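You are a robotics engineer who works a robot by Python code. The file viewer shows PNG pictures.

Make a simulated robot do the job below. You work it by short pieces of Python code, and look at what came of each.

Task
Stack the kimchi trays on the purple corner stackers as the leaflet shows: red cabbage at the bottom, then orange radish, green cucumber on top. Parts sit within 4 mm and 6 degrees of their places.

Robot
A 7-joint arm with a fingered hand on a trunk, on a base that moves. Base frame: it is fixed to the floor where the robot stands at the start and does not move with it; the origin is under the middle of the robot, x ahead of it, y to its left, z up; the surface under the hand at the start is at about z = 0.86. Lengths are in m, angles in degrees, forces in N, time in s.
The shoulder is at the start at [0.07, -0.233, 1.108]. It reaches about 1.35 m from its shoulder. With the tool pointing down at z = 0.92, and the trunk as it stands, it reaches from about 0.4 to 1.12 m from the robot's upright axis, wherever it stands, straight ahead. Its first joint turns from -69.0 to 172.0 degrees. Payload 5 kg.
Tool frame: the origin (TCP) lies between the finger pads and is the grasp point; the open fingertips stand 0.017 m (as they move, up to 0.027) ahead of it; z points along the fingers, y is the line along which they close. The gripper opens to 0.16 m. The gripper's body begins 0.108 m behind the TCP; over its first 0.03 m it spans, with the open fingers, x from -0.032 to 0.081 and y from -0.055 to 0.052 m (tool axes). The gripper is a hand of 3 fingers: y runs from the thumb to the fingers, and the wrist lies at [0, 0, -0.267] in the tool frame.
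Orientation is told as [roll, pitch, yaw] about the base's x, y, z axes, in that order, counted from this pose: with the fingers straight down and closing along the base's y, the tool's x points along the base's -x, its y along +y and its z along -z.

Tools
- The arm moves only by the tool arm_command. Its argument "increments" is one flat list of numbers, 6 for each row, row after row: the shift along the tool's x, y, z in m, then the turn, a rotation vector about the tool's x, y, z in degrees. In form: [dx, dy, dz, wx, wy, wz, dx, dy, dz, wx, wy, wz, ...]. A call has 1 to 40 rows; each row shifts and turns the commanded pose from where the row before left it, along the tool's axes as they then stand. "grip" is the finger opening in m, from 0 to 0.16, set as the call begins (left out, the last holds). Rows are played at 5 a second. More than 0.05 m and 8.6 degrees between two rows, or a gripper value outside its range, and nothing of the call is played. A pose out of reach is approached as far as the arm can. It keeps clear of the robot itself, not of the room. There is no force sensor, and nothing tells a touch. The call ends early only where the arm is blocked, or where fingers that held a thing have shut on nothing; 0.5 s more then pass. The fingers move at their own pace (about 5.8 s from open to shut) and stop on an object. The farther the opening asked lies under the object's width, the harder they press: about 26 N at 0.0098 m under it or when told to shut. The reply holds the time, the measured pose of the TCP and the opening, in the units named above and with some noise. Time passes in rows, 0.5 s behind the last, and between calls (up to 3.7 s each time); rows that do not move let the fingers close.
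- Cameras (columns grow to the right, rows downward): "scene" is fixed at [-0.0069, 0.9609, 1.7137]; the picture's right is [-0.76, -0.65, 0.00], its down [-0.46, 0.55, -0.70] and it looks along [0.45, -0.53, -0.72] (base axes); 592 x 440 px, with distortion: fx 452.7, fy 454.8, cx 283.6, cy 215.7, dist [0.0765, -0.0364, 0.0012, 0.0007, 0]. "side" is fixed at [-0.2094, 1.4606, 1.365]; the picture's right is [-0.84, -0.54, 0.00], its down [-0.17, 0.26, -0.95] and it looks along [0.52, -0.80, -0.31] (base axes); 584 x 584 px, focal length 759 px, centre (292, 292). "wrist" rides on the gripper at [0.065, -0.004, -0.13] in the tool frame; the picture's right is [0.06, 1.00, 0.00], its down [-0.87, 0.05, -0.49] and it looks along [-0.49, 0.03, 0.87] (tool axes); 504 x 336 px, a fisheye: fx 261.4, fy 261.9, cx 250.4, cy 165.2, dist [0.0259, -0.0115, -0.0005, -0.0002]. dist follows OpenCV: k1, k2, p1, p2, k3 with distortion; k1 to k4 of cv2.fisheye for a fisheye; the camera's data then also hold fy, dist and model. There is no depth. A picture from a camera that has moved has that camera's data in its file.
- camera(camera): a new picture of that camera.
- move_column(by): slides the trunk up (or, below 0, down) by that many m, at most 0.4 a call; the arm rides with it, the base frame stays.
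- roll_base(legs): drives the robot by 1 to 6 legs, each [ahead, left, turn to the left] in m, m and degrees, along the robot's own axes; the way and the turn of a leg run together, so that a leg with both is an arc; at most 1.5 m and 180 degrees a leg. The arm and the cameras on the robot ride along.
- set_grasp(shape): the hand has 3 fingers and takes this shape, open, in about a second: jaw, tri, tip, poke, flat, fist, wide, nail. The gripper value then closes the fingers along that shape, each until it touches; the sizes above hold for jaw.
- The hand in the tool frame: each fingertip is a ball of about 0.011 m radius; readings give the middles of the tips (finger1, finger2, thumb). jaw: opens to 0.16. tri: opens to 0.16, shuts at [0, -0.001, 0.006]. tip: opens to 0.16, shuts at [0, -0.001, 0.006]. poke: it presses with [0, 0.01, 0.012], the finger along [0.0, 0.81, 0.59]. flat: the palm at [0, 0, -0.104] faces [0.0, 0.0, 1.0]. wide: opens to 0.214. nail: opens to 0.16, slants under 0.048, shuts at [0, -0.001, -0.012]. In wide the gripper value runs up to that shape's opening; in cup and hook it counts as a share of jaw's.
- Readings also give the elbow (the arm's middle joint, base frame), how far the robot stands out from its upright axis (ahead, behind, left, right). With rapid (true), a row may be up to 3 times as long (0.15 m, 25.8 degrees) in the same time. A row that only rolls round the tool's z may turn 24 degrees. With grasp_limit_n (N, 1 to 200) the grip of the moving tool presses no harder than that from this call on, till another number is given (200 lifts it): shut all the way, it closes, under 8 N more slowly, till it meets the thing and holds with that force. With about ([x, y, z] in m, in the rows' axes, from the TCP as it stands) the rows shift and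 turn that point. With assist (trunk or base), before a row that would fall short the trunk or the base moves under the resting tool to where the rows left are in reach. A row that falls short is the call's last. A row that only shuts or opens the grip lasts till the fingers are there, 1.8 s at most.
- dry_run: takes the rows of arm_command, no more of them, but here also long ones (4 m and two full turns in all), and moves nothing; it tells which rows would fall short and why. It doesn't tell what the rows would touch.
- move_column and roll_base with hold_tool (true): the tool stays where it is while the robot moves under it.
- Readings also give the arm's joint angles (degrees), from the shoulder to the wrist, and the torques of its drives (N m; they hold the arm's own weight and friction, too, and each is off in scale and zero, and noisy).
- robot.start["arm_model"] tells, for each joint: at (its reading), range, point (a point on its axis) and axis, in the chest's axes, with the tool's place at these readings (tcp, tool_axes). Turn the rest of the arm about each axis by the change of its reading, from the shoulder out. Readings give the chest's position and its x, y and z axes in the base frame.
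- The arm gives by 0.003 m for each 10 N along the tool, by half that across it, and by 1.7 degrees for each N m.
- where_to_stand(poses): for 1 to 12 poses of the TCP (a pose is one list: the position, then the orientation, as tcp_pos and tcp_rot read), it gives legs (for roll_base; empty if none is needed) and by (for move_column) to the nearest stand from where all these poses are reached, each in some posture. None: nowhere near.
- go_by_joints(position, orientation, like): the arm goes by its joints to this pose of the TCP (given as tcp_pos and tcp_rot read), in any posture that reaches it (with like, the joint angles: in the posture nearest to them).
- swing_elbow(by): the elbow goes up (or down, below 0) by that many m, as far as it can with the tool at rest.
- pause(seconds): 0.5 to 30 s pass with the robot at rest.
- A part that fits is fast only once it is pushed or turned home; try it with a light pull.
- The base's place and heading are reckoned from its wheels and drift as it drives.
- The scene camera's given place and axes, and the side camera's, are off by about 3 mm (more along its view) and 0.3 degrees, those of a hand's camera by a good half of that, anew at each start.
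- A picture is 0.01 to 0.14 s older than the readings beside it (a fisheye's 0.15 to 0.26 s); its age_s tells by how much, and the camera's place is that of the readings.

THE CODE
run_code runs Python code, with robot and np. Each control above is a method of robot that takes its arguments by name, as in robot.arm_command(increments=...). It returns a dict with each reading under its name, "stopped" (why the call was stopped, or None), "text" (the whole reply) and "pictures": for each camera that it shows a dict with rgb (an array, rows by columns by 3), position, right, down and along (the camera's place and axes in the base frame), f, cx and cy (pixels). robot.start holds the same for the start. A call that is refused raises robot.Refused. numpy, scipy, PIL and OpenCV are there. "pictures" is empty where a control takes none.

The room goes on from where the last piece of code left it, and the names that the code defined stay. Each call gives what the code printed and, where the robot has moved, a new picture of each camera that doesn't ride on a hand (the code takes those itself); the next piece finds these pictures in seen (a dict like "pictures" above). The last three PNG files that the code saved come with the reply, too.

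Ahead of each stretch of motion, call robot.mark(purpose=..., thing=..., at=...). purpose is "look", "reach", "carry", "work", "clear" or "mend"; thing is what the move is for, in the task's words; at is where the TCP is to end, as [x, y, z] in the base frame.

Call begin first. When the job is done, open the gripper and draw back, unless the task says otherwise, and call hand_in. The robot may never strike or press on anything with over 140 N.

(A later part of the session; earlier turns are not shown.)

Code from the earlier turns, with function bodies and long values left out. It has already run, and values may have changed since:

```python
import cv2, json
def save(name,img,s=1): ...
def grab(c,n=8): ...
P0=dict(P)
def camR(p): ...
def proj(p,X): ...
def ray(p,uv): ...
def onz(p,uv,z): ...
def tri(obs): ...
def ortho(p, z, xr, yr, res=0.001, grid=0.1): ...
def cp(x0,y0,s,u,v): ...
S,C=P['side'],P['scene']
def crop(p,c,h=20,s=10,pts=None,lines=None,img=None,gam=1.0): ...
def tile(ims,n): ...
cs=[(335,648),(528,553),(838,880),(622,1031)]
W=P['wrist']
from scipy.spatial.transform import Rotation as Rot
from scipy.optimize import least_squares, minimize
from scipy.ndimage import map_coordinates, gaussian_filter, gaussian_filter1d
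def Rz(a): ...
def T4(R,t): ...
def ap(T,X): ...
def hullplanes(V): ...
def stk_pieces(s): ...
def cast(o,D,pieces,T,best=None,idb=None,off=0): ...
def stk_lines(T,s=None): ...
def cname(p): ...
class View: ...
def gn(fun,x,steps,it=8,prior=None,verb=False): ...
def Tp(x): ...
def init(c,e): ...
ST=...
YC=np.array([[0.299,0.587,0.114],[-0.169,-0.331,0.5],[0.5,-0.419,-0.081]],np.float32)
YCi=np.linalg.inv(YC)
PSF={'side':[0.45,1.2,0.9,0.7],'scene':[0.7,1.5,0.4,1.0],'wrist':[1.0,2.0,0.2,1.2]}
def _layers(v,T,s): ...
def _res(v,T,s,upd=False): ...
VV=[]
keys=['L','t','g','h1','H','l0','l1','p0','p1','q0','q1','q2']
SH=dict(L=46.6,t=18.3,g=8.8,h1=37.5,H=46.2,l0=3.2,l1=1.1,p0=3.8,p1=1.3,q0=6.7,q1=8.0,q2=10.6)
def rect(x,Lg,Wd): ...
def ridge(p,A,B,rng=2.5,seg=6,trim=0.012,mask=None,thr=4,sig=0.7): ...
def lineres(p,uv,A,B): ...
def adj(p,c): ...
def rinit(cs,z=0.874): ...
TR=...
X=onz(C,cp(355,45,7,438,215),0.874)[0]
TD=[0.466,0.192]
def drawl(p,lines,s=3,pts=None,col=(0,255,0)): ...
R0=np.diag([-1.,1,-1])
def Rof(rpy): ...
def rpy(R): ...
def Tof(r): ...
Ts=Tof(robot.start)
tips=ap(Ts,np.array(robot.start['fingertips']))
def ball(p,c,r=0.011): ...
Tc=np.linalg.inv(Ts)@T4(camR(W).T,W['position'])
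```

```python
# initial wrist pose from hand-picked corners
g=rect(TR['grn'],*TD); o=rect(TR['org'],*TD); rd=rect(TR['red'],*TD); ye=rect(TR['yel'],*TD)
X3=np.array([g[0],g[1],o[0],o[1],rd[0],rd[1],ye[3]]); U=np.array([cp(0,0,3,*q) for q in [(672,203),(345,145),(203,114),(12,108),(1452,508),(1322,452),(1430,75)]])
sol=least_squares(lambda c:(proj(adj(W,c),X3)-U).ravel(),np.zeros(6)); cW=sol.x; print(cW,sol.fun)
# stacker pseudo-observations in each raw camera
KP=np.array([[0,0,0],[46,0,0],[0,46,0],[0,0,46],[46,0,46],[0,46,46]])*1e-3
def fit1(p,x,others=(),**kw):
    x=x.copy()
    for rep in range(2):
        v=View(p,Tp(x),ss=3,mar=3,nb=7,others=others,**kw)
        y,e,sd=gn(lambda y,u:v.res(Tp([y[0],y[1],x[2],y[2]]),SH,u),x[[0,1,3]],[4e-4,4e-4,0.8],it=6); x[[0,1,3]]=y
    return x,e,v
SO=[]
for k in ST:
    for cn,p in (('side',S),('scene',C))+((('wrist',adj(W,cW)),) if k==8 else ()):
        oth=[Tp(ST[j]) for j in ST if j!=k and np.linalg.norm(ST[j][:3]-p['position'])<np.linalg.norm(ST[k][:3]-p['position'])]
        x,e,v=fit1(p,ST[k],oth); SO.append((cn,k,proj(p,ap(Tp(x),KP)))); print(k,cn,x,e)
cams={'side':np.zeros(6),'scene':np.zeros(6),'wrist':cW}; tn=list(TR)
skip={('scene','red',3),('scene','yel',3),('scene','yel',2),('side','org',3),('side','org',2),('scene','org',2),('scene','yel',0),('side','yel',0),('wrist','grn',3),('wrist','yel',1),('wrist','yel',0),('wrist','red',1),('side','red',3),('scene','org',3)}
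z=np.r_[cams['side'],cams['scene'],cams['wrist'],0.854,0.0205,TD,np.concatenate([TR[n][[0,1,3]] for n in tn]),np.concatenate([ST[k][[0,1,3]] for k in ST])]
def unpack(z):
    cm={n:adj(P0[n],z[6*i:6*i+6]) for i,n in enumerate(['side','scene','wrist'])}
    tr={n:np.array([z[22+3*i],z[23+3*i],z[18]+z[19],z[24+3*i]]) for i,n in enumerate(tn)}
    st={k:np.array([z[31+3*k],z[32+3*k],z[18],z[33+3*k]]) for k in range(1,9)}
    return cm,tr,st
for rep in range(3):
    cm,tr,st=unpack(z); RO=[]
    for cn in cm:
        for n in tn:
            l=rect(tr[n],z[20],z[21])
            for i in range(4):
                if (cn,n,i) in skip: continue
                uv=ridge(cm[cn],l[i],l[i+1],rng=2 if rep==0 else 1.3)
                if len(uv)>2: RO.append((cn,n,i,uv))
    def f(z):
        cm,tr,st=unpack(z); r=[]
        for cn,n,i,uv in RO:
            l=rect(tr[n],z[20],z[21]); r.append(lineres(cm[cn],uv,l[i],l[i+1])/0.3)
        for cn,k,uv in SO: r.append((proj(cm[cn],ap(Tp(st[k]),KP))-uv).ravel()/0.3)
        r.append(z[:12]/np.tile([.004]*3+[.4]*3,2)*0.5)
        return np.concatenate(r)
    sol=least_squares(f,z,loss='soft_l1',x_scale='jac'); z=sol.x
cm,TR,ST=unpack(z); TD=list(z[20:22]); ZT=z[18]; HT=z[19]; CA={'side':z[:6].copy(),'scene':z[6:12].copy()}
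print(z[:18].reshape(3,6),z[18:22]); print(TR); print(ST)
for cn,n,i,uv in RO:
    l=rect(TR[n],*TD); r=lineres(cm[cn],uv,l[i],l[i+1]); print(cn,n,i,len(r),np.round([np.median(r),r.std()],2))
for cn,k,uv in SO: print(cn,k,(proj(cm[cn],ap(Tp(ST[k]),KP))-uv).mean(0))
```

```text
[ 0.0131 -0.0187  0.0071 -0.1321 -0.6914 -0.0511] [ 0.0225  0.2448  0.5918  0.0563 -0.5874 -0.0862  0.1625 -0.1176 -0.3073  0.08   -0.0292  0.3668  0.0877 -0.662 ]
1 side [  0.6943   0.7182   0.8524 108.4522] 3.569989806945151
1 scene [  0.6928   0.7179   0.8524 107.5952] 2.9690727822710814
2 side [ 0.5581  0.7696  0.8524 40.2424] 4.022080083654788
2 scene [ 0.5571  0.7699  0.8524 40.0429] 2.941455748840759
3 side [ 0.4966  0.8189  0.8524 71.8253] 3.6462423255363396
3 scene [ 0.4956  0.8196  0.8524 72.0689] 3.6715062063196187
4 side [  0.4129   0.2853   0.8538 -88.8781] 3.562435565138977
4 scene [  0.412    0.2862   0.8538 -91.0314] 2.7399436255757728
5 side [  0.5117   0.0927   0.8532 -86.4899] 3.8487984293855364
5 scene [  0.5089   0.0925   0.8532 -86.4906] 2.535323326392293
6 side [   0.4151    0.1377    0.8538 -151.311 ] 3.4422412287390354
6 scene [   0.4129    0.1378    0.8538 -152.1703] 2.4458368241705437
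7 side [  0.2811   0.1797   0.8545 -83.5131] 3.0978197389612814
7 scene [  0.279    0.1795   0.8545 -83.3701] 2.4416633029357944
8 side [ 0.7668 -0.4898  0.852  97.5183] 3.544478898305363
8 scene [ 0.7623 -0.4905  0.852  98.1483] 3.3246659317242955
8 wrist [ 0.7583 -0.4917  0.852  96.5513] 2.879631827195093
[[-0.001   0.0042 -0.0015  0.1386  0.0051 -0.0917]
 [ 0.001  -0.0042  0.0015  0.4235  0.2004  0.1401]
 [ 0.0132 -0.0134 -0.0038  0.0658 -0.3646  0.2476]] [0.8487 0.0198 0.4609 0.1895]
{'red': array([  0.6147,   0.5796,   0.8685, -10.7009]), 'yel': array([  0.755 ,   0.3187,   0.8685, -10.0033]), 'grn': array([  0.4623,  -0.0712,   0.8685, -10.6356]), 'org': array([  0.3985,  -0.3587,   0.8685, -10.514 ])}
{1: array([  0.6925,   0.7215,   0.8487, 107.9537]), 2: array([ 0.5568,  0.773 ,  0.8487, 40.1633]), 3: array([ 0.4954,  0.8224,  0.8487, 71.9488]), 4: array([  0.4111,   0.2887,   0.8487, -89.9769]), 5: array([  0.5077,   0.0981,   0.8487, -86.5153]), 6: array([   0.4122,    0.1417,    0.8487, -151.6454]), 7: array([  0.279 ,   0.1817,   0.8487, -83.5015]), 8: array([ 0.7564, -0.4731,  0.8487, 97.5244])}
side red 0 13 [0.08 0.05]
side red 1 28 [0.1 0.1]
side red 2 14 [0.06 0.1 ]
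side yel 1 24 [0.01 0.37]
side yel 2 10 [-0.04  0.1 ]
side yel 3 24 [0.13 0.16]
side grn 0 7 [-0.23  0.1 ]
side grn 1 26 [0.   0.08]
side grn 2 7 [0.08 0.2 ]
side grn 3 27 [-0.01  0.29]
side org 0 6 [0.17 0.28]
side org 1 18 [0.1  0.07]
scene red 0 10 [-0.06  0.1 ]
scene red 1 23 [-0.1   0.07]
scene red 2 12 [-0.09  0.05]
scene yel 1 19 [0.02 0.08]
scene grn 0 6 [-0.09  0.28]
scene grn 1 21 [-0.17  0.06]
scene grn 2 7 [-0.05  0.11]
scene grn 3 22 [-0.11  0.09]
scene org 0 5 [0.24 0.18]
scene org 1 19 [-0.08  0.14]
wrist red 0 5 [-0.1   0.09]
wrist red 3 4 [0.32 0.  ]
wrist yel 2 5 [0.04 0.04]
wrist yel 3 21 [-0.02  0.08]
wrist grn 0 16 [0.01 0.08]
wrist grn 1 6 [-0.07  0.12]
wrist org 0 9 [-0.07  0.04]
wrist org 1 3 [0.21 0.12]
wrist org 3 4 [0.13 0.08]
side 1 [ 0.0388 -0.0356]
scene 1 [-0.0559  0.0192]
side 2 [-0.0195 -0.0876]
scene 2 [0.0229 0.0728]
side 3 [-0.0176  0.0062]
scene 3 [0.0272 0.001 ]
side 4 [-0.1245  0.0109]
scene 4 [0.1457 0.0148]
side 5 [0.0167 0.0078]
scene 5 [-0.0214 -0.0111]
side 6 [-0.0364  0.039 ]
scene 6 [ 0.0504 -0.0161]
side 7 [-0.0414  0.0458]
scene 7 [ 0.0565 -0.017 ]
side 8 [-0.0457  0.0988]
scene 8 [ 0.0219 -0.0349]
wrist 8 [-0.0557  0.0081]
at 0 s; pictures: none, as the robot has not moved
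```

```python
Sa,Ca,Wa=cm['side'],cm['scene'],cm['wrist']
To=Tp(TR['org']); Toi=np.linalg.inv(To)
def show(nm,obs):
    X,e=tri(obs); print(nm,X,'in org frame',ap(Toi,X)[0],e); return X
show('div far top',[(Ca,cp(355,45,7,134,326)),(Sa,cp(355,205,7,145,1146-910)),(Wa,cp(0,0,7,510,322))])
show('div far bot',[(Ca,cp(355,45,7,120,386)),(Sa,cp(355,205,7,143,1228-910)),(Wa,cp(0,0,7,578,314))])
show('div notch1',[(Ca,cp(355,45,7,425,490)),(Sa,cp(355,205,7,552,1236-910))])
show('div notch2',[(Ca,cp(355,45,7,760,676)),(Sa,cp(355,205,7,1018,1330-910))])
show('div bnotch1',[(Ca,cp(355,45,7,260,466)),(Sa,cp(355,205,7,338,1268-910))])
show('div bnotch2',[(Ca,cp(355,45,7,568,640)),(Sa,cp(355,205,7,773,1364-910))])
print('wrist bottom edge',ap(Toi,onz(Wa,[cp(0,0,7,612,5),cp(0,0,7,582,280)],ZT)))
print('wrist top edge',ap(Toi,onz(Wa,[cp(0,0,7,538,5),cp(0,0,7,504,280)],ZT+0.03)))
show('leaf TL',[(Ca,cp(0,0,3,660,146)),(Sa,cp(0,0,3,558,483)),(Wa,cp(0,0,3,1042,876))])
show('leaf TR',[(Sa,cp(0,0,3,940,434)),(Wa,cp(0,0,3,50,652))])
show('leaf BL',[(Ca,cp(0,0,3,768,456)),(Sa,cp(0,0,3,706,860)),(Wa,cp(0,0,3,1020,327))])
show('leaf BR',[(Ca,cp(0,0,3,1070,312)),(Wa,cp(0,0,3,320,168))])
show('leaf2 BL',[(Ca,cp(0,0,3,1226,224)),(Sa,cp(0,0,3,1246,697)),(Wa,cp(0,0,3,18,153))])
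show('leaf2 backL',[(Ca,cp(0,0,3,1113,166)),(Wa,cp(0,0,3,36,392))])
show('bottle top',[(Ca,cp(0,0,3,1496,214)),(Sa,cp(0,0,3,1563,624))])
print('table',onz(Ca,[cp(0,0,3,8,638),cp(0,0,3,375,1318),cp(0,0,3,1390,590)],ZT), onz(Sa,cp(0,0,3,335,1520),ZT))
print('floor left',onz(Ca,[cp(0,0,3,190,1160),cp(0,0,3,250,1120),cp(0,0,3,300,1320)],0))
print('base',onz(Ca,[cp(0,0,3,1125,1100),cp(0,0,3,1300,912),cp(0,0,3,1620,1200)],0.1))
AM=robot.start['arm_model']; q0=np.array(AM['at']); QR=np.array(AM['range'])
AX=np.array(AM['axis']); AX/=np.linalg.norm(AX,axis=1)[:,None]; PT=np.array(AM['point'])
U_,_,V_=np.linalg.svd(np.array(AM['tool_axes']).T); TT0=T4(U_@V_,AM['tcp'])
def fk(q,full=False):
    T=np.eye(4); ps=[];ax=[]
    Rs=Rot.from_rotvec(AX*np.radians(np.array(q)-q0)[:,None]).as_matrix()
    for i in range(7):
        ps.append(T[:3,:3]@PT[i]+T[:3,3]); ax.append(T[:3,:3]@AX[i]); T=T@T4(Rs[i],PT[i]-Rs[i]@PT[i])
    T=T@TT0
    return (T,np.array(ps),np.array(ax)) if full else T
print(fk(np.zeros(7),True))
GC=0.0052
def corner(tr,i):
    sx,sy,a=[(1,1,180),(1,-1,90),(-1,-1,0),(-1,1,-90)][i]   # FL, FR, NR, NL
    return np.r_[ap(Tp(tr),[sx*(TD[0]/2+GC),sy*(TD[1]/2+GC),-0.0085])[0],tr[3]+a]
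def gpose(x): return list(ap(Tp(x),[0.0143,0.0143,0.037])[0])+[0,0,(x[3]+135+180)%360-180]
poses=[gpose(ST[k]) for k in (1,3,5,6,7,8)]+[gpose(corner(TR['red'],i)) for i in range(4)]+[[*TR[n][:2],0.86,0,0,-10.5] for n in ('org','grn')]
print(np.array(poses))
print(robot.where_to_stand(poses=np.array(poses).tolist())['text'])
```

```text
div far top [ 0.6568 -0.2888  0.8796] in org frame [0.2412 0.1158 0.0111] [array([-0.45,  0.24]), array([ 0.01, -0.03]), array([-0.73, -0.42])]
div far bot [ 0.6582 -0.2894  0.8468] in org frame [ 0.2426  0.1155 -0.0217] [array([-0.09, -0.02]), array([-0.47,  0.2 ]), array([-0.53, -0.62])]
div notch1 [ 0.4824 -0.2643  0.875 ] in org frame [0.0653 0.1081 0.0065] [array([-0.13, -0.02]), array([0.17, 0.01])]
div notch2 [ 0.3037 -0.2308  0.8757] in org frame [-0.1165  0.1084  0.0072] [array([0.21, 0.03]), array([-0.26,  0.01])]
div bnotch1 [ 0.5669 -0.2693  0.8496] in org frame [ 0.1492  0.1185 -0.0189] [array([-0.07, -0.01]), array([0.09, 0.01])]
div bnotch2 [ 0.3906 -0.2411  0.8477] in org frame [-0.0292  0.1142 -0.0208] [array([0.14, 0.02]), array([-0.18, -0.  ])]
wrist bottom edge [[ 0.1611  0.1174 -0.0198]
 [ 0.2342  0.1185 -0.0198]]
wrist top edge [[0.162  0.1149 0.0102]
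 [0.2314 0.1139 0.0102]]
leaf TL [0.9123 0.1564 1.1175] in org frame [0.4111 0.6001 0.249 ] [array([-0.49,  0.32]), array([0.77, 0.06]), array([-0.14,  0.8 ])]
leaf TR [ 0.8328 -0.26    1.1157] in org frame [0.4089 0.1762 0.2472] [array([0.13, 0.02]), array([0.15, 0.23])]
leaf BL [0.763  0.1863 0.8555] in org frame [ 0.2589  0.6024 -0.013 ] [array([ 0.32, -0.01]), array([-0.28,  0.07]), array([0.14, 0.16])]
leaf BR [ 0.6853 -0.2362  0.8462] in org frame [ 0.2596  0.1727 -0.0223] [array([-0.,  0.]), array([-0., -0.])]
leaf2 BL [ 0.6406 -0.5067  0.8543] in org frame [ 0.265  -0.1014 -0.0142] [array([ 0.51, -0.19]), array([-0.43,  0.03]), array([0.34, 0.  ])]
leaf2 backL [ 0.8318 -0.5487  0.8496] in org frame [ 0.4607 -0.1078 -0.0189] [array([ 0.07, -0.05]), array([0.11, 0.03])]
bottle top [ 0.355  -0.5387  0.9511] in org frame [-0.0099 -0.185   0.0826] [array([0.24, 0.01]), array([-0.27,  0.02])]
table [[ 1.0988  0.7953  0.8487]
 [ 0.3929  0.927   0.8487]
 [ 0.2061 -0.0411  0.8487]] [[0.3847 0.9326 0.8487]]
floor left [[1.1183 0.9349 0.    ]
 [1.1065 0.8584 0.    ]
 [0.8489 0.9545 0.    ]]
base [[ 0.2387  0.1543  0.1   ]
 [ 0.2027 -0.231   0.1   ]
 [-0.2549 -0.1192  0.1   ]]
(array([[-0.0001,  1.    ,  0.0041,  0.0711],
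       [ 1.    ,  0.0001, -0.002 , -0.2337],
       [-0.002 ,  0.0041, -1.    , -1.3454],
       [ 0.    ,  0.    ,  0.    ,  1.    ]]), array([[ 0.0654, -0.1429,  0.0011],
       [ 0.0654, -0.2309,  0.0013],
       [ 0.0662, -0.2312, -0.1672],
       [ 0.1055, -0.232 , -0.5602],
       [ 0.0696, -0.2329, -0.9844],
       [ 0.07  , -0.2332, -1.0787],
       [ 0.0702, -0.2333, -1.1337]]), array([[ 0.    , -1.    ,  0.0021],
       [-1.    ,  0.    , -0.0042],
       [ 0.0041, -0.0021, -1.    ],
       [ 0.    , -1.    ,  0.0021],
       [-1.    , -0.    , -0.0041],
       [ 0.    , -1.    ,  0.0021],
       [ 0.0041, -0.002 , -1.    ]]))
[[   0.6745    0.7307    0.8857    0.        0.     -117.0463]
 [   0.4863    0.8405    0.8857    0.        0.     -153.0512]
 [   0.5228    0.0847    0.8857    0.        0.       48.4847]
 [   0.4064    0.1223    0.8857    0.        0.      -16.6454]
 [   0.2949    0.1692    0.8857    0.        0.       51.4985]
 [   0.7404   -0.4608    0.8857    0.        0.     -127.4756]
 [   0.8481    0.6227    0.897     0.        0.      -55.7009]
 [   0.8163    0.4543    0.897     0.        0.     -145.7009]
 [   0.3813    0.5365    0.897     0.        0.      124.2991]
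 [   0.4131    0.7049    0.897     0.        0.       34.2991]
 [   0.3985   -0.3587    0.86      0.        0.      -10.5   ]
 [   0.4623   -0.0712    0.86      0.        0.      -10.5   ]]
legs: [[0.0, 0.0, 60.0]]
by: 0.4
at 0 s; pictures: scene, side
```

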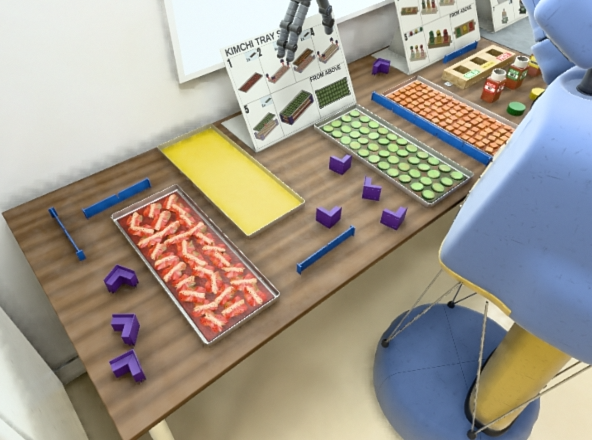

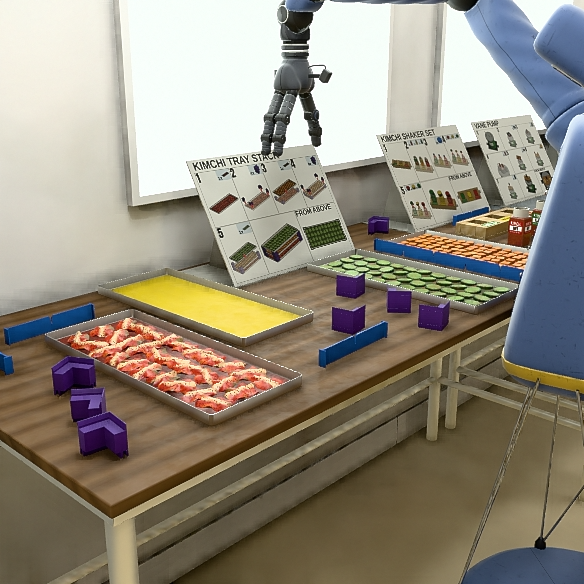

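```python
rg=np.random.RandomState(1); N=3000000
q=rg.uniform(QR[:4,0],QR[:4,1],(N,4)); a=np.radians(q)
R3=Rot.from_euler('YXZ',-a[:,:3]); R4=R3*Rot.from_rotvec(np.outer(a[:,3],[0,-1,0]))
el=np.array([0.0654,-0.231,0])+R3.apply([0.037,0,-0.5615]); w5=el+R4.apply([-0.037,0,-0.424])
d=R4.inv().apply([0,0,-1.])
# d = Rx(-q5) Ry(-q6) (0,0,-1) = (sin q6, -sin q5 cos q6, -cos q5 cos q6)
q5=np.arctan(d[:,1]/d[:,2]); q6=np.arctan2(d[:,0],-d[:,2]/np.cos(q5))
R5=R4*Rot.from_rotvec(np.outer(q5,[-1,0,0])); w6=w5+R5.apply([0,0,-0.0943])
Q=np.c_[q,np.degrees(q5),np.degrees(q6)]; mg=np.minimum(Q-QR[:6,0],QR[:6,1]-Q).min(1)
print(fk(np.r_[Q[0],0])[:3],w6[0])
ims=[]
for dz in (0,0.1,0.2,0.3,0.4):
    zc=1.107+dz; ok=(np.abs(w6[:,2]+zc-0.267-0.92)<0.04)&(el[:,2]+zc>1.1)&(mg>0)&(el[:,1]<-0.2+np.maximum(el[:,0]-0.2,0)*1.5)
    M=np.zeros((30,45)); i=((1.2-w6[ok,0])/0.04).astype(int); j=((0.8-w6[ok,1])/0.04).astype(int); k=(i>=0)&(i<30)&(j>=0)&(j<45)
    np.maximum.at(M,(i[k],j[k]),mg[ok][k])
    im=cv2.resize(cv2.applyColorMap(np.clip(M*5,0,255).astype(np.uint8),cv2.COLORMAP_JET)[...,::-1],None,fx=12,fy=12,interpolation=cv2.INTER_NEAREST)
    for t in range(0,540,60): cv2.line(im,(t,0),(t,360),(255,255,255),1); cv2.line(im,(0,t),(540,t),(255,255,255),1)
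    cv2.putText(im,'dz %.1f (y .8..-1, x 1.2..0)'%dz,(5,20),0,0.6,(255,255,255),2); ims.append(im)
save('a.png',tile(ims,3)); del R3,R4,R5
def rows_between(T0,T1,n):
    rv=Rot.from_matrix(T0[:3,:3].T@T1[:3,:3]).as_rotvec(); rows=[]; R=T0[:3,:3].copy(); dp=(T1[:3,3]-T0[:3,3])/n
    for i in range(n):
        rows.append(np.r_[R.T@dp,np.degrees(rv/n)]); R=R@Rot.from_rotvec(rv/n).as_matrix()
    return rows
r=robot.dry_run(increments=np.ravel(rows_between(Ts,T4(Rof([0,0,45]),[0.42,0.27,0.89]),1)).tolist()); print(r)
r=robot.dry_run(increments=np.ravel(rows_between(Ts,T4(Rof([0,0,45]),[0.47,-0.08,0.59]),1)).tolist()); print(r)
```

```text
[[-0.9376 -0.3476  0.004  -0.1169]
 [-0.3476  0.9376 -0.0021 -1.2012]
 [-0.0031 -0.0034 -1.     -0.4852]] [-0.1187 -1.1997 -0.2208]
{'stopped': None, 'text': 'every row is in reach\nfingertips at the last pose, as now bent (base frame): [[0.346, 0.323, 0.884], [0.367, 0.345, 0.884], [0.485, 0.205, 0.886]]', 'every row is in reach': '', 'fingertips at the last pose, as now bent (base frame)': [[0.346, 0.323, 0.884], [0.367, 0.345, 0.884], [0.485, 0.205, 0.886]], 'pictures': {}}
{'stopped': None, 'text': 'every row is in reach\nfingertips at the last pose, as now bent (base frame): [[0.397, -0.027, 0.584], [0.418, -0.005, 0.584], [0.536, -0.144, 0.586]]', 'every row is in reach': '', 'fingertips at the last pose, as now bent (base frame)': [[0.397, -0.027, 0.584], [0.418, -0.005, 0.584], [0.536, -0.144, 0.586]], 'pictures': {}}
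at 0 s; pictures: scene, side, a.png
```

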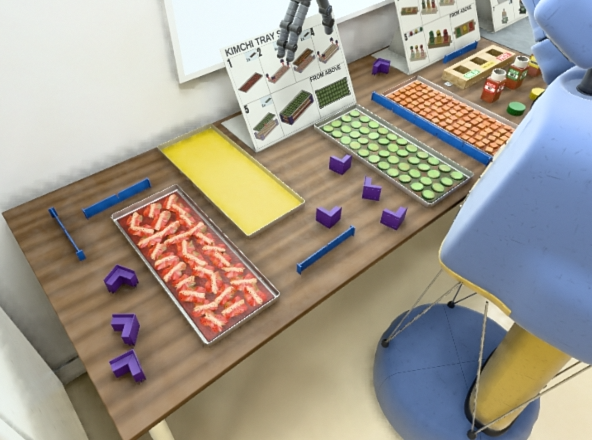

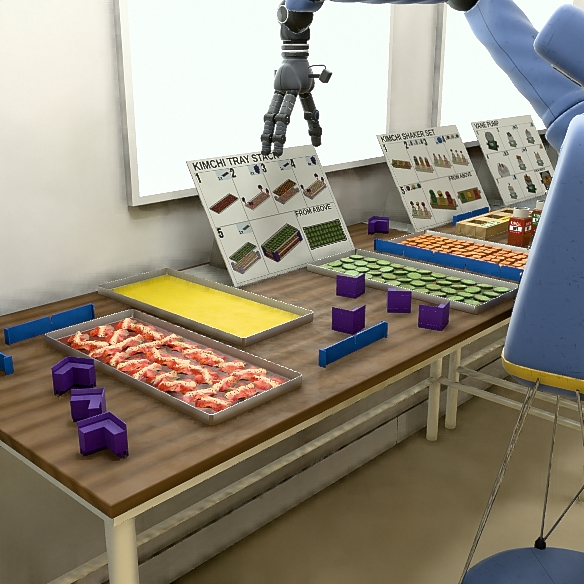

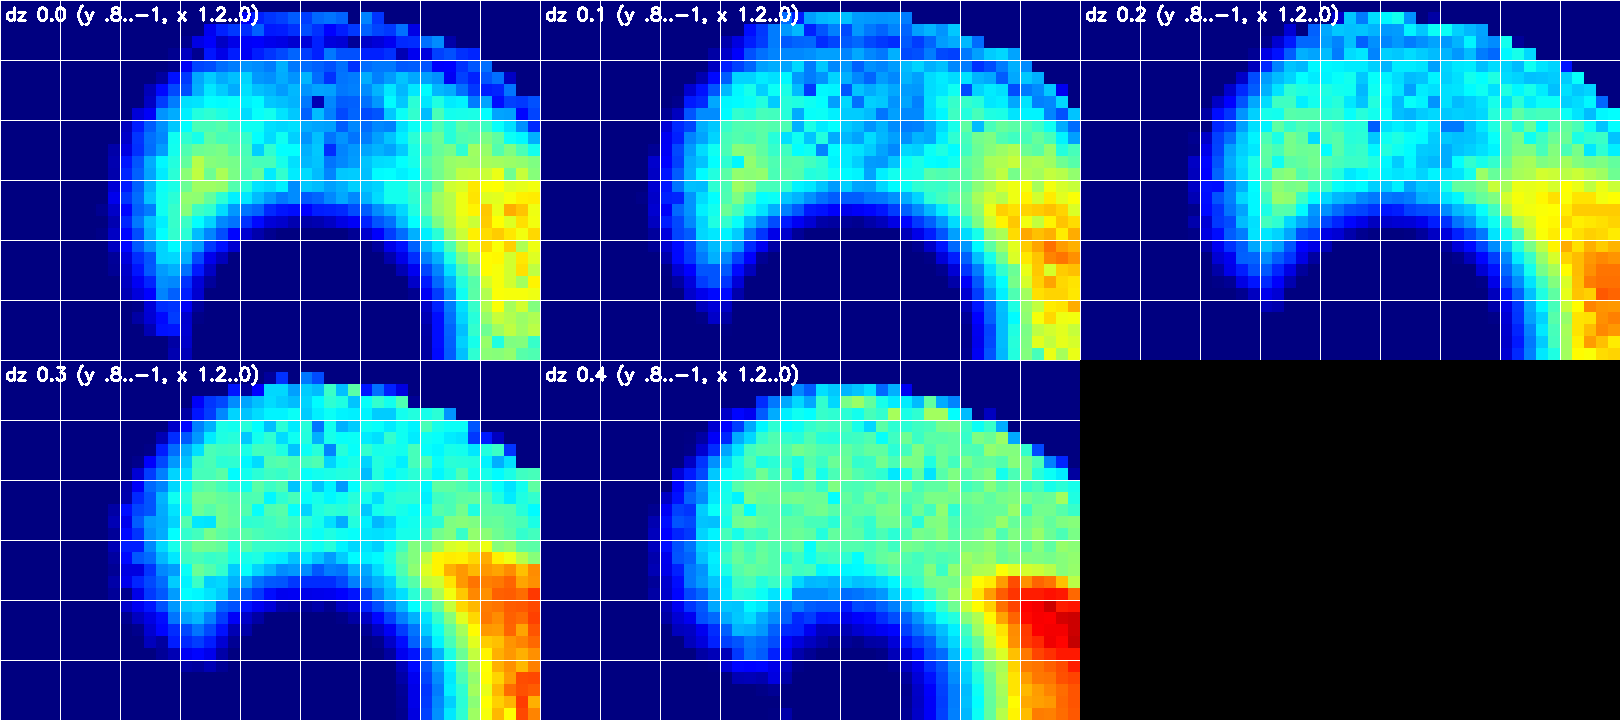

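```python
def dry(T0,way):
    """way: list of (x,y,z,yaw) with continuous yaw, starting from T0 (yaw y0)"""
    rows=[]; T=T0; y0=way[0]
    for w in way[1:]:
        n=max(1,int(np.ceil(abs(w[3]-y0)/120))); p0=T[:3,3].copy()
        for i in range(1,n+1):
            T1=T4(Rof([0,0,y0+(w[3]-y0)*i/n]),p0+(np.array(w[:3])-p0)*i/n); rows+=rows_between(T,T1,1); T=T1
        y0=w[3]
    try: return robot.dry_run(increments=np.ravel(rows).tolist())['text'].split('\nfingertips')[0]
    except robot.Refused as e: return 'REF '+str(e)
OFF=np.array([0.014,-0.013,-0.004])
g=np.array(gpose(ST[7]))
for dz in (0,0.1,0.2,0.3,0.4):
    p=g[:3]-OFF-[0,0,dz]
    print(dz,dry(Ts,[0,(*(p+[0,0,0.1]),51.5),(*p,51.5),(*(p+[0,0,0.1]),51.5)]))
def rel(st,x,h=0,yaw=None):
    g=np.array(gpose(x)) if yaw is None else np.array(gpose(x))
    p=Rz(-st[2])@(g[:3]-OFF-[st[0],st[1],0])+[0,0,h-st[3]]
    return (*p,yaw-st[2])
for st in [(-0.15,0.33,20,0.35),(-0.17,0.32,30,0.35),(-0.12,0.36,10,0.35)]:
    print(st,'shoulder',Rz(st[2])@[0.07,-0.233,0]+[st[0],st[1],0])
    for nm,x,ys in [('S1',ST[1],(243,-117)),('S2',ST[2],(175,)),('S3',ST[3],(207,-153)),('S4',ST[4],(45,)),('S5',ST[5],(48,)),('S6',ST[6],(-17,)),('S7',ST[7],(51,)),('S8',ST[8],(232,-128))]+[('C%d'%i,corner(TR['red'],i),y) for i,y in enumerate([(-56,304),(214,-146),(124,),(34,)])]:
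        for y in ys: print('  ',nm,y,np.round(rel(st,x,0,y),2),dry(Ts,[0,(0.7,-0.1,0.75,0),rel(st,x,0.1,y),rel(st,x,0,y)])[:170].replace('\n',' '))
```

```text
0 every row is in reach
0.1 every row is in reach
0.2 every row is in reach
0.3 every row is in reach
0.4 every row is in reach
(-0.15, 0.33, 20, 0.35) shoulder [-0.0045  0.135   0.    ]
   S1 243 [  0.9    0.11   0.54 223.  ] every row is in reach
   S1 -117 [   0.9     0.11    0.54 -137.  ] would fall short: row 3, 4 (row 3: joint 5, 7 at its end (1 is at the shoulder); short by 0.056 m and 25.0 degrees; another posture of the arm reaches the last pose; with
   S2 175 [  0.82   0.21   0.54 155.  ] every row is in reach
   S3 207 [  0.76   0.28   0.54 187.  ] every row is in reach
   S3 -153 [   0.76    0.28    0.54 -173.  ] would fall short: row 3, 4 (row 3: joint 5, 7 at its end (1 is at the shoulder); short by 0.185 m and 81.0 degrees; the last pose is in reach with the trunk moved by -0.0
   S4 45 [ 0.51 -0.23  0.54 25.  ] every row is in reach
   S5 48 [ 0.54 -0.44  0.54 28.  ] every row is in reach
   S6 -17 [  0.44  -0.37   0.54 -37.  ] every row is in reach
   S7 51 [ 0.35 -0.29  0.54 31.  ] would fall short: row 2, 3 (row 2: joint 3, 4 at its end (1 is at the shoulder); short by 0.103 m and 8.0 degrees; another posture of the arm reaches the last pose; with 
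   S8 232 [  0.56  -1.03   0.54 212.  ] would fall short: row 3, 4 (row 3: joint 3, 7 at its end (1 is at the shoulder); short by 0.177 m and 40.0 degrees; another posture of the arm reaches the last pose; with
   S8 -128 [   0.56   -1.03    0.54 -148.  ] every row is in reach
   C0 -56 [  1.03  -0.05   0.55 -76.  ] every row is in reach
   C0 304 [  1.03  -0.05   0.55 284.  ] would fall short: row 4, 5 (row 4: joint 3, 7 at its end (1 is at the shoulder); short by 0.052 m and 41.0 degrees; another posture of the arm reaches the last pose; with
   C1 214 [  0.94  -0.2    0.55 194.  ] every row is in reach
   C1 -146 [   0.94   -0.2     0.55 -166.  ] would fall short: row 3, 4 (row 3: joint 5, 7 at its end (1 is at the shoulder); short by 0.068 m and 42.0 degrees; another posture of the arm reaches the last pose; with
   C2 124 [  0.56   0.03   0.55 104.  ] every row is in reach
   C3 34 [ 0.65  0.18  0.55 14.  ] every row is in reach
(-0.17, 0.32, 30, 0.35) shoulder [0.0071 0.1532 0.    ]
   S1 243 [  0.93  -0.05   0.54 213.  ] every row is in reach
   S1 -117 [   0.93   -0.05    0.54 -147.  ] would fall short: row 3, 4 (row 3: joint 5, 7 at its end (1 is at the shoulder); short by 0.046 m and 27.0 degrees; another posture of the arm reaches the last pose; with
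   S2 175 [  0.86   0.06   0.54 145.  ] every row is in reach
   S3 207 [  0.82   0.14   0.54 177.  ] every row is in reach
   S3 -153 [   0.82    0.14    0.54 -183.  ] would fall short: row 3, 4 (row 3: joint 5, 7 at its end (1 is at the shoulder); short by 0.133 m and 84.0 degrees; another posture of the arm reaches the last pose; with
   S4 45 [ 0.49 -0.32  0.54 15.  ] every row is in reach
   S5 48 [ 0.48 -0.53  0.54 18.  ] every row is in reach
   S6 -17 [  0.39  -0.44   0.54 -47.  ] every row is in reach
   S7 51 [ 0.32 -0.34  0.54 21.  ] would fall short: row 2, 3 (row 2: joint 3, 4 at its end (1 is at the shoulder); short by 0.15 m and 6.0 degrees; another posture of the arm reaches the last pose; with a
   S8 232 [  0.39  -1.11   0.54 202.  ] would fall short: row 3 (row 3: joint 7 at its end (1 is at the shoulder); short by 0.21 m and 40.0 degrees; another posture of the arm reaches the last pose; with assist
   S8 -128 [   0.39   -1.11    0.54 -158.  ] every row is in reach
   C0 -56 [  1.03  -0.23   0.55 -86.  ] every row is in reach
   C0 304 [  1.03  -0.23   0.55 274.  ] would fall short: row 4, 5 (row 4: joint 3, 7 at its end (1 is at the shoulder); short by 0.056 m and 41.0 degrees; another posture of the arm reaches the last pose; with
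   C1 214 [  0.92  -0.36   0.55 184.  ] every row is in reach
   C1 -146 [   0.92   -0.36    0.55 -176.  ] would fall short: row 3, 4 (row 3: joint 5, 7 at its end (1 is at the shoulder); short by 0.093 m and 47.0 degrees; another posture of the arm reaches the last pose; with
   C2 124 [ 0.58 -0.07  0.55 94.  ] every row is in reach
   C3 34 [0.69 0.06 0.55 4.  ] every row is in reach
(-0.12, 0.36, 10, 0.35) shoulder [-0.0106  0.1427  0.    ]
   S1 243 [  0.84   0.24   0.54 233.  ] every row is in reach
   S1 -117 [   0.84    0.24    0.54 -127.  ] would fall short: row 3, 4 (row 3: joint 5, 7 at its end (1 is at the shoulder); short by 0.071 m and 24.0 degrees; the last pose is in reach with the trunk moved by -0.0
   S2 175 [  0.73   0.32   0.54 165.  ] every row is in reach
   S3 207 [  0.67   0.38   0.54 197.  ] every row is in reach
   S3 -153 [   0.67    0.38    0.54 -163.  ] would fall short: row 3, 4 (row 3: joint 5, 7 at its end (1 is at the shoulder); short by 0.237 m and 78.0 degrees; the last pose is in reach with the trunk moved by -0.1
   S4 45 [ 0.51 -0.16  0.54 35.  ] every row is in reach
   S5 48 [ 0.57 -0.37  0.54 38.  ] every row is in reach
   S6 -17 [  0.47  -0.31   0.54 -27.  ] every row is in reach
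   S7 51 [ 0.36 -0.24  0.54 41.  ] would fall short: row 2, 3 (row 2: joint 3, 4 at its end (1 is at the shoulder); short by 0.085 m and 9.0 degrees; another posture of the arm reaches the last pose; with 
   S8 232 [  0.69  -0.94   0.54 222.  ] would fall short: row 3, 4 (row 3: joint 3, 7 at its end (1 is at the shoulder); short by 0.15 m and 39.0 degrees; another posture of the arm reaches the last pose; with 
   S8 -128 [   0.69   -0.94    0.54 -138.  ] every row is in reach
   C0 -56 [  0.99   0.11   0.55 -66.  ] every row is in reach
   C0 304 [  0.99   0.11   0.55 294.  ] would fall short: row 4, 5 (row 4: joint 3, 7 at its end (1 is at the shoulder); short by 0.052 m and 41.0 degrees; another posture of the arm reaches the last pose; with
   C1 214 [  0.93  -0.05   0.55 204.  ] every row is in reach
   C1 -146 [   0.93   -0.05    0.55 -156.  ] would fall short: row 3, 4 (row 3: joint 5, 7 at its end (1 is at the shoulder); short by 0.061 m and 39.0 degrees; another posture of the arm reaches the last pose; with
   C2 124 [  0.51   0.1    0.55 114.  ] every row is in reach
   C3 34 [ 0.57  0.26  0.55 24.  ] every row is in reach
at 0 s; pictures: scene, side
```

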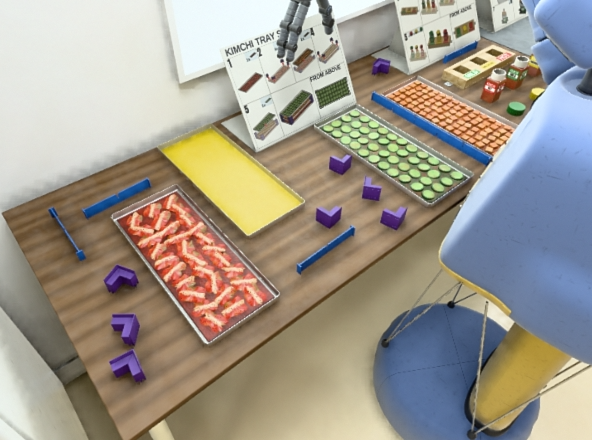

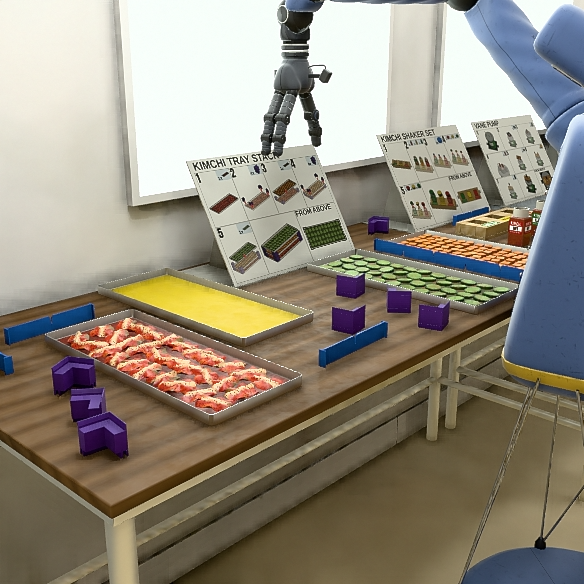

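```python
inv=np.linalg.inv
Tc0=Tc.copy(); U_,_,V_=np.linalg.svd(Tc0[:3,:3]); Tc0[:3,:3]=U_@V_
TC=Tc0.copy(); TC[:3,3]=[0.065,-0.004,-0.13]
def Tcam(p):
    U_,_,V_=np.linalg.svd(camR(p).T); return T4(U_@V_,p['position'])
def withT(p,T):
    q=dict(p); q['position']=T[:3,3].copy(); q['right'],q['down'],q['along']=T[:3,:3].T.copy(); return q
def T6(v): return T4(Rof(v[3:6]),v[:3])
def v6(T,yaw=None):
    v=np.r_[T[:3,3],rpy(T[:3,:3])]
    if yaw is not None: v[5]+=360*np.round((yaw-v[5])/360)
    return v
CMD=v6(Ts); LAST=robot.start; LOG=[]
def plan(way,start=None,vmax=0.046,wmax=8.0,acc=0.012,blend=0.03,vend=0.0):
    Wp=np.array([CMD if start is None else start]+[np.array(w,float) for w in way])
    dist=lambda d:np.maximum(np.linalg.norm(d[:,:3],axis=1),np.linalg.norm(d[:,3:],axis=1)*vmax/wmax)
    s=np.r_[0,np.cumsum(dist(np.diff(Wp,axis=0))+1e-9)]; n=600; u=np.linspace(0,s[-1],n)
    Q=np.stack([np.interp(u,s,Wp[:,i]) for i in range(6)],1)
    if len(way)>1 and blend:
        E=np.vstack([2*Q[0]-Q[:0:-1],Q,2*Q[-1]-Q[-2::-1]]); Q=gaussian_filter1d(E,min(blend/2/s[-1]*n,n/5),axis=0)[n-1:2*n-1]
    s=np.r_[0,np.cumsum(dist(np.diff(Q,axis=0))+1e-12)]; Lg=s[-1]; m=1
    while True:
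        st=np.minimum(np.minimum((np.arange(m)+0.7)*acc,vend+(np.arange(m)[::-1]+0.5)*acc),vmax)
        if st.sum()>=Lg: break
        m+=1
    u=np.r_[0,np.cumsum(st)]/st.sum()*Lg
    Q=np.stack([np.interp(u,s,Q[:,i]) for i in range(6)],1)
    rows=[rows_between(T6(Q[i]),T6(Q[i+1]),1)[0] for i in range(m)]
    return np.array(rows),Q
def rep(r):
    global LAST
    LAST=r; m=v6(Tof(r),CMD[5])
    print('t',r['clock'],'stop',r['stopped'],'tcp',m,'err mm/deg',np.round((m-CMD)*[1e3,1e3,1e3,1,1,1],2),'gap',r['finger_gap'])
    print('  q',r['joint angles'],'tq',r['joint torques'],'elbow',r['elbow'],'trunk',r['trunk travel left (down, up)']); print('  tips',r['fingertips'])
    LOG.append((CMD.copy(),{k:v for k,v in r.items() if k!='pictures'}))
def check(way,**kw):
    rows,Q=plan(way,**kw)
    if len(rows)>40:
        idx=np.round(np.linspace(0,len(Q)-1,41)).astype(int); rows=np.array([rows_between(T6(Q[a]),T6(Q[b]),1)[0] for a,b in zip(idx[:-1],idx[1:])])
    return robot.dry_run(increments=rows.ravel().tolist())['text'].split('\nfingertips')[0]
def go(way,grip=None,lim=None,pre=0,post=0,**kw):
    global CMD
    t=check(way,**kw)
    if 'every row is in reach' not in t: raise RuntimeError(t)
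    rows,Q=plan(way,**kw); rows=np.vstack([np.zeros((pre,6)),rows,np.zeros((post,6))]); Q=np.vstack([np.tile(Q[0],(pre,1)),Q,np.tile(Q[-1],(post,1))])
    for i in range(0,len(rows),40):
        a=dict(increments=rows[i:i+40].ravel().tolist())
        if grip is not None: a['grip']=grip
        if lim is not None: a['grasp_limit_n']=lim
        r=robot.arm_command(**a); CMD=Q[min(i+40,len(rows))].copy()
        if r['stopped']: rep(r); print(r['text']); raise RuntimeError('stopped')
    print(len(rows),'rows',end=' '); rep(r); return r
def hand(grip,lim=None):
    a=dict(increments=[0.]*6,grip=grip)
    if lim is not None: a['grasp_limit_n']=lim
    r=robot.arm_command(**a); rep(r); return r
# stacker frame -> tool frame for the diagonal grip (thumb in the inner corner)
G=T4(Rof([0,0,135]),[0.0144,0.0144,0.037])
M=T4(np.eye(3),OFF)     # readings -> map
tg=v6(inv(M)@Tp(ST[7])@G,51); print(tg)
robot.mark(purpose='reach',thing='purple corner stacker',at=tg[:3].tolist())
r=robot.move_column(by=0.35,hold_tool=True); rep(r)
CMD=v6(Tof(r))
r=go([tg+[0,0,0.075,0,0,0]],grip=0.046)
print(r['text']); print(r['pictures'].keys())
W=grab('wrist',4); save('a.png',W['rgb'],3)
```

```text
[ 0.281   0.1821  0.8897  0.      0.     51.4985]
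t 5.8 stop None tcp [ 0.6934  0.0375  1.1604  0.1     0.1    -0.1   ] err mm/deg [ 1.2  0.3 -1.1  0.1  0.   0. ] gap 0.1601
  q [114.2, 15.7, -113.7, 107.6, -67.1, 17.1, 90.5] tq [51.97, 1.51, 16.82, -6.32, -0.19, 0.16, -0.14] elbow [0.579, -0.3526, 1.6664] trunk [-0.848, 0.092]
  tips [[0.0152, 0.0896, 0.0062], [-0.0149, 0.0897, 0.0067], [0.0004, -0.0913, 0.0052]]
15 rows t 9.2 stop None tcp [ 0.2806  0.181   0.9658 -0.1     0.1    51.7   ] err mm/deg [-0.38 -1.07  1.13 -0.1   0.1   0.2 ] gap 0.0455
  q [96.3, -16.5, -112.9, 130.5, -67.3, -11.0, 91.9] tq [36.52, 3.02, 12.84, 1.75, -0.03, -0.09, -0.38] elbow [0.5969, -0.0399, 1.4957] trunk [-0.848, 0.092]
  tips [[0.0151, 0.0327, 0.0066], [-0.0149, 0.0327, 0.0062], [0.0003, -0.0353, 0.0047]]
clock: 9.2
tcp_pos: [0.2806, 0.181, 0.9658]
tcp_rot: [-0.1, 0.1, 51.7]
finger_gap: 0.0455
shape: jaw
fingertips: [[0.0151, 0.0327, 0.0066], [-0.0149, 0.0327, 0.0062], [0.0003, -0.0353, 0.0047]]
joint angles: [96.3, -16.5, -112.9, 130.5, -67.3, -11.0, 91.9]
joint torques: [36.52, 3.02, 12.84, 1.75, -0.03, -0.09, -0.38]
elbow: [0.5969, -0.0399, 1.4957]
joints allow a turn about the tool's z of: [80.0, -220.0]
trunk travel left (down, up): [-0.848, 0.092]
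robot x, y, heading: [-0.0004, 0.004, 0.1]
stands out: [0.697, 0.28, 0.28, 0.319]
chest position: [0.0053, -0.0002, 1.4533]
chest axes: [[1.0, 0.0001, -0.0036], [-0.0001, 1.0, 0.0002], [0.0036, -0.0002, 1.0]]
dict_keys([])
at 9 s; pictures: scene, side, a.png
```

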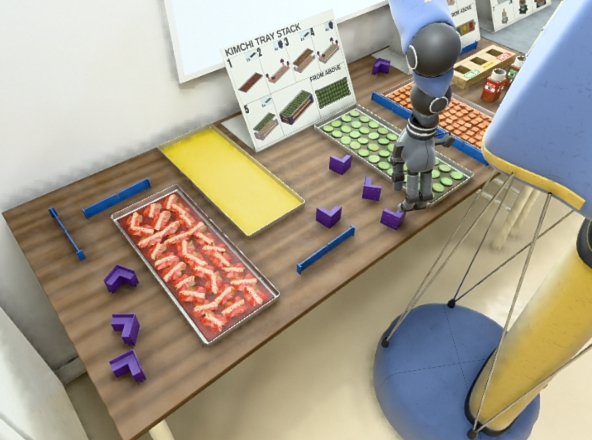

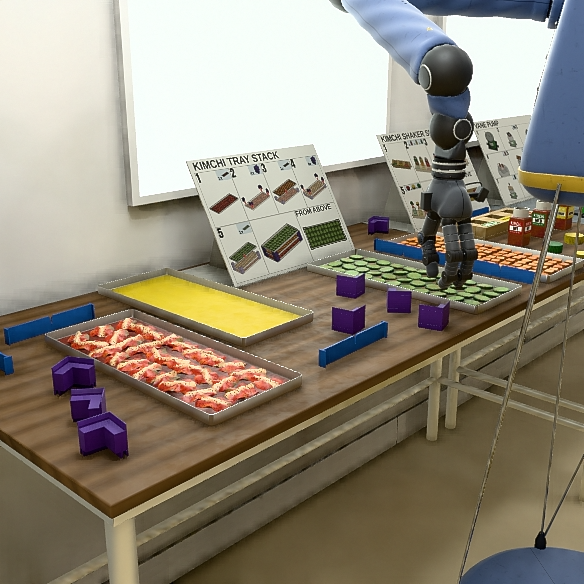

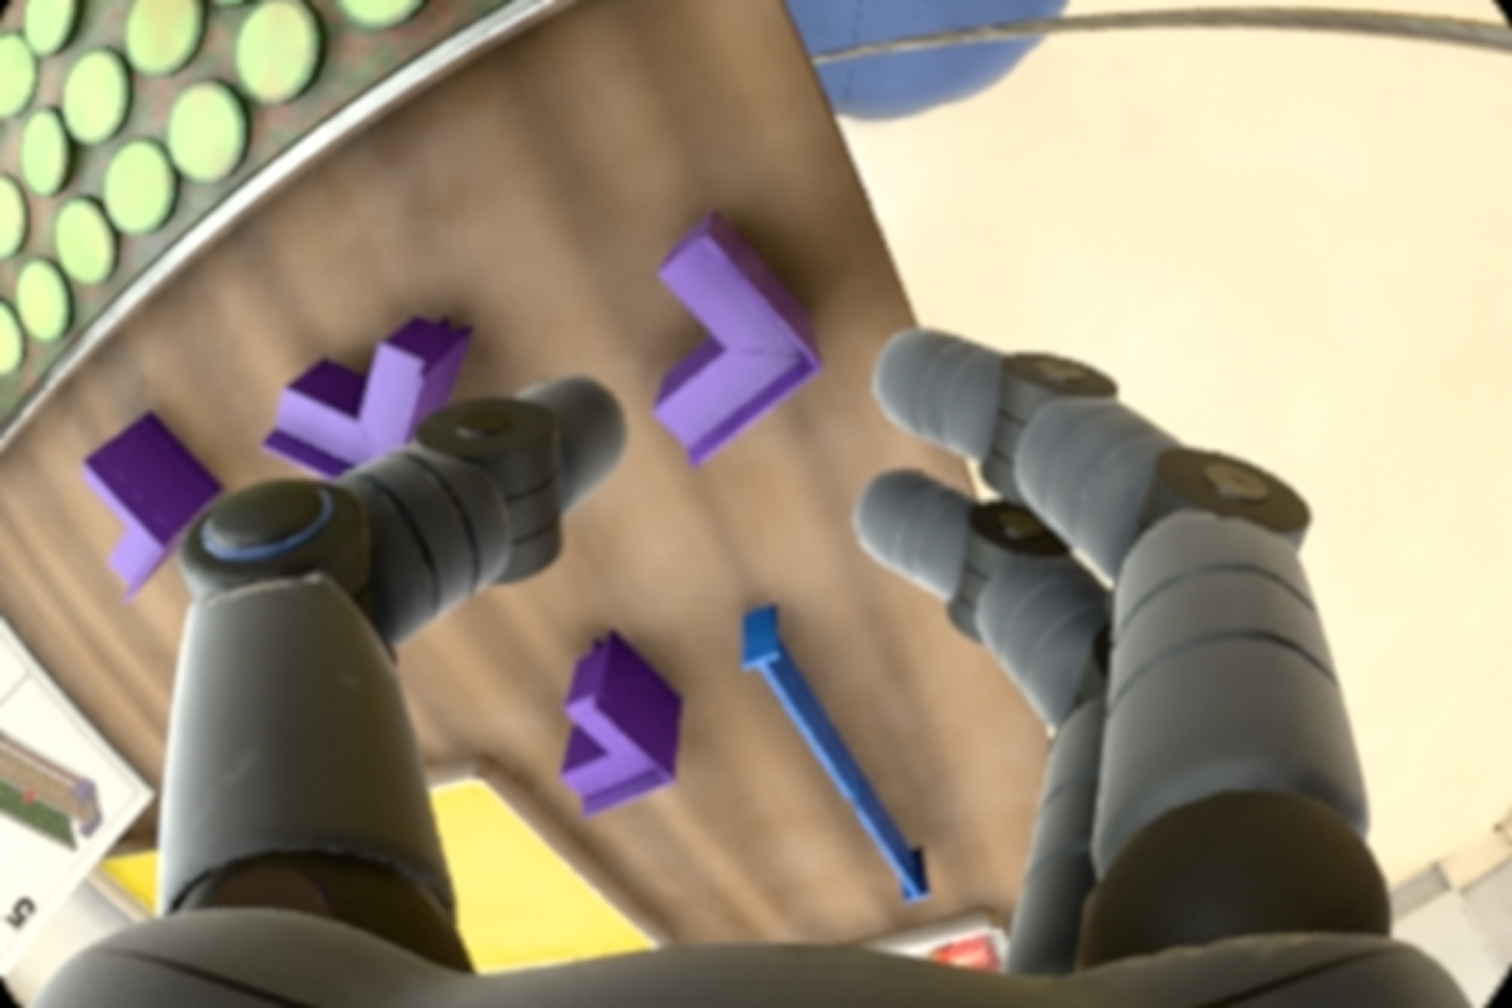

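```python
def polymask(polys,s=3,grow=3):
    m=np.zeros((336,504),np.uint8)
    for pl in polys: cv2.fillPoly(m,[np.round(np.array(pl)/s).astype(np.int32)],1)
    return cv2.dilate(m,cv2.getStructuringElement(cv2.MORPH_ELLIPSE,(2*grow+1,2*grow+1)))==0
PALM=[(0,1008),(60,960),(200,905),(480,970),(750,940),(1010,970),(1300,930),(1512,990),(1512,1008)]
MK46=polymask([PALM,[(160,910),(165,720),(190,600),(182,540),(230,490),(330,478),(415,440),(440,408),(520,392),(580,375),(615,392),(628,435),(605,480),(565,512),(555,565),(500,585),(395,650),(440,820),(475,970)],
 [(873,375),(890,340),(925,328),(1010,352),(1070,352),(1115,385),(1120,408),(1185,450),(1250,455),(1308,500),(1305,560),(1365,800),(1395,940),(1010,970),(1020,860),(1052,725),(1000,680),(948,610),(940,595),(880,560),(853,520),(870,480),(905,468),(980,495),(978,465),(900,425)]])
def camadj(T,c):
    # c: shift in map (m), turn (deg) about a point 0.2 m in front of the camera
    R=Rot.from_rotvec(np.radians(c[3:6])).as_matrix(); pv=T[:3,3]+0.2*T[:3,2]
    return T4(R,pv-R@pv+c[:3])@T
def purple(p):
    a=p['rgb'].astype(np.float32); return np.clip(((a[...,2]-a[...,1])-8)/20,0,1)*(a[...,0]>a[...,1])*(a[...,2]>a[...,0]*0.9)
def coarse(p,Tm,stks,mask,rng=30):
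    """pixel shift of the purple silhouettes"""
    q=withT(p,Tm); X,Y=np.meshgrid(np.arange(504),np.arange(336)); D=np.ascontiguousarray(ray(q,np.c_[X.ravel(),Y.ravel()]).T.astype(np.float32)); m=np.zeros(X.size,bool)
    for T in stks: m|=cast(q['position'],D,stk_pieces(SH),T)[1]>0
    a=(purple(p)*2-1)*mask; a=cv2.copyMakeBorder(a.astype(np.float32),rng,rng,rng,rng,cv2.BORDER_CONSTANT,value=0)
    c=cv2.matchTemplate(a,m.reshape(X.shape).astype(np.float32),cv2.TM_CCORR); j,i=np.unravel_index(c.argmax(),c.shape); sh=np.array([i-rng,j-rng])
    X0=ap(stks[0],[0.015,0.015,0.035]); d=onz(q,proj(q,X0)+sh,X0[0,2])[0]-X0[0]
    return T4(np.eye(3),-d)@Tm
def locate(p,Tm,stks,mask,lines=(),prior=(0.01,0.01,0.005,0.7,0.7,1.5),reps=3,lw=250):
    c=np.zeros(6); T0=Tm
    for k in range(reps):
        q=withT(p,Tm); vs=[View(q,T,ss=2,mar=4,nb=7,mask=mask) for T in stks]
        ro=[(ridge(q,A,B,rng=3 if k==0 else 1.5,mask=mask,sig=0.9,thr=2),A,B) for A,B in lines]
        def f(c,u):
            Tn=camadj(Tm,c); D=Tm@inv(Tn); r=[v.res(D@T,SH,u) for v,T in zip(vs,stks)]; qn=withT(p,Tn)
            for uv,A,B in ro:
                e=lineres(qn,uv,A,B); r.append(lw*0.3*e/np.sqrt(1+(e/0.7)**2)**0.5)
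            return np.concatenate(r)
        c,e,sd=gn(f,np.zeros(6),[3e-4,3e-4,6e-4,0.3,0.3,0.3],it=6,prior=prior); Tm=camadj(Tm,c)
    f(c,False)
    return Tm,e,sd,vs
def Tread(p): return Tcam(p)@inv(Tc0)
def report(p,Tm):
    Tt=Tm@inv(TC); a=v6(Tt,CMD[5]); b=v6(Tread(p),CMD[5]); print('tool in map',a,'map-reading',np.round((a-b)*[1e3,1e3,1e3,1,1,1],2),'rotvec',np.degrees(Rot.from_matrix(Tt[:3,:3]@Tread(p)[:3,:3].T).as_rotvec())); return Tt
stks=[Tp(ST[k]) for k in (7,6,5,4)]
Tm=coarse(W,M@Tread(W)@TC,stks,MK46)
for i in range(2):
    Tm,e,sd,vs=locate(W,Tm,stks,MK46); print(e,sd); Tt=report(W,Tm)
    vs=[View(withT(W,Tm),T,ss=2,mar=4,nb=7,mask=MK46) for T in stks]
    def f2(z,u):
        PSF['wrist']=list(np.maximum(z,0.02)); return np.concatenate([v.res(T,SH,u) for v,T in zip(vs,stks)])
    z,e2,_=gn(f2,PSF['wrist'],[0.03,0.1,0.02,0.05],it=4,prior=[0.3]*4); PSF['wrist']=np.round(np.maximum(z,0.02),2).tolist(); print(PSF)
for v,T in zip(vs,stks): v.res(T,SH)
save('a.png',np.vstack([v.show() for v in vs]))
def fixed(n=4): return adj(grab('side',n),CA['side']),adj(grab('scene',n),CA['scene'])
S,C=fixed(); tips=ap(Tt,np.array(LAST['fingertips']))
save('b.png',np.hstack([crop(p,proj(p,Tt[:3,3])[0]-[0,10],40,9,lines=[ball(p,t) for t in tips]) for p in (S,C)]))
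q=withT(W,Tm); save('c.png',drawl(q,[ball(q,t) for t in tips]+[rect(x,*TD) for x in TR.values()],3))
WS=[(W,Tm)]
```

```text
3.5183832143647313 [0.     0.     0.0001 0.0178 0.0251 0.0105]
tool in map [ 0.2914  0.166   0.9621  0.0652  0.3177 51.8909] map-reading [ 14.22 -13.74  -4.77   0.29   0.32   0.27] rotvec [-0.067   0.4247  0.2726]
{'side': [0.48, 0.66, 1.62, 1.09], 'scene': [0.6, 0.57, 0.79, 1.19], 'wrist': [1.06, 1.89, 0.02, 1.5]}
3.440779193080268 [0.     0.     0.0001 0.0189 0.027  0.0114]
tool in map [ 0.2913  0.166   0.962   0.0509  0.2585 51.8967] map-reading [ 14.16 -13.75  -4.89   0.28   0.26   0.28] rotvec [-0.0294  0.3767  0.2786]
{'side': [0.48, 0.66, 1.62, 1.09], 'scene': [0.6, 0.57, 0.79, 1.19], 'wrist': [1.09, 1.83, 0.02, 1.52]}
at 9 s; pictures: a.png, b.png, c.png
```

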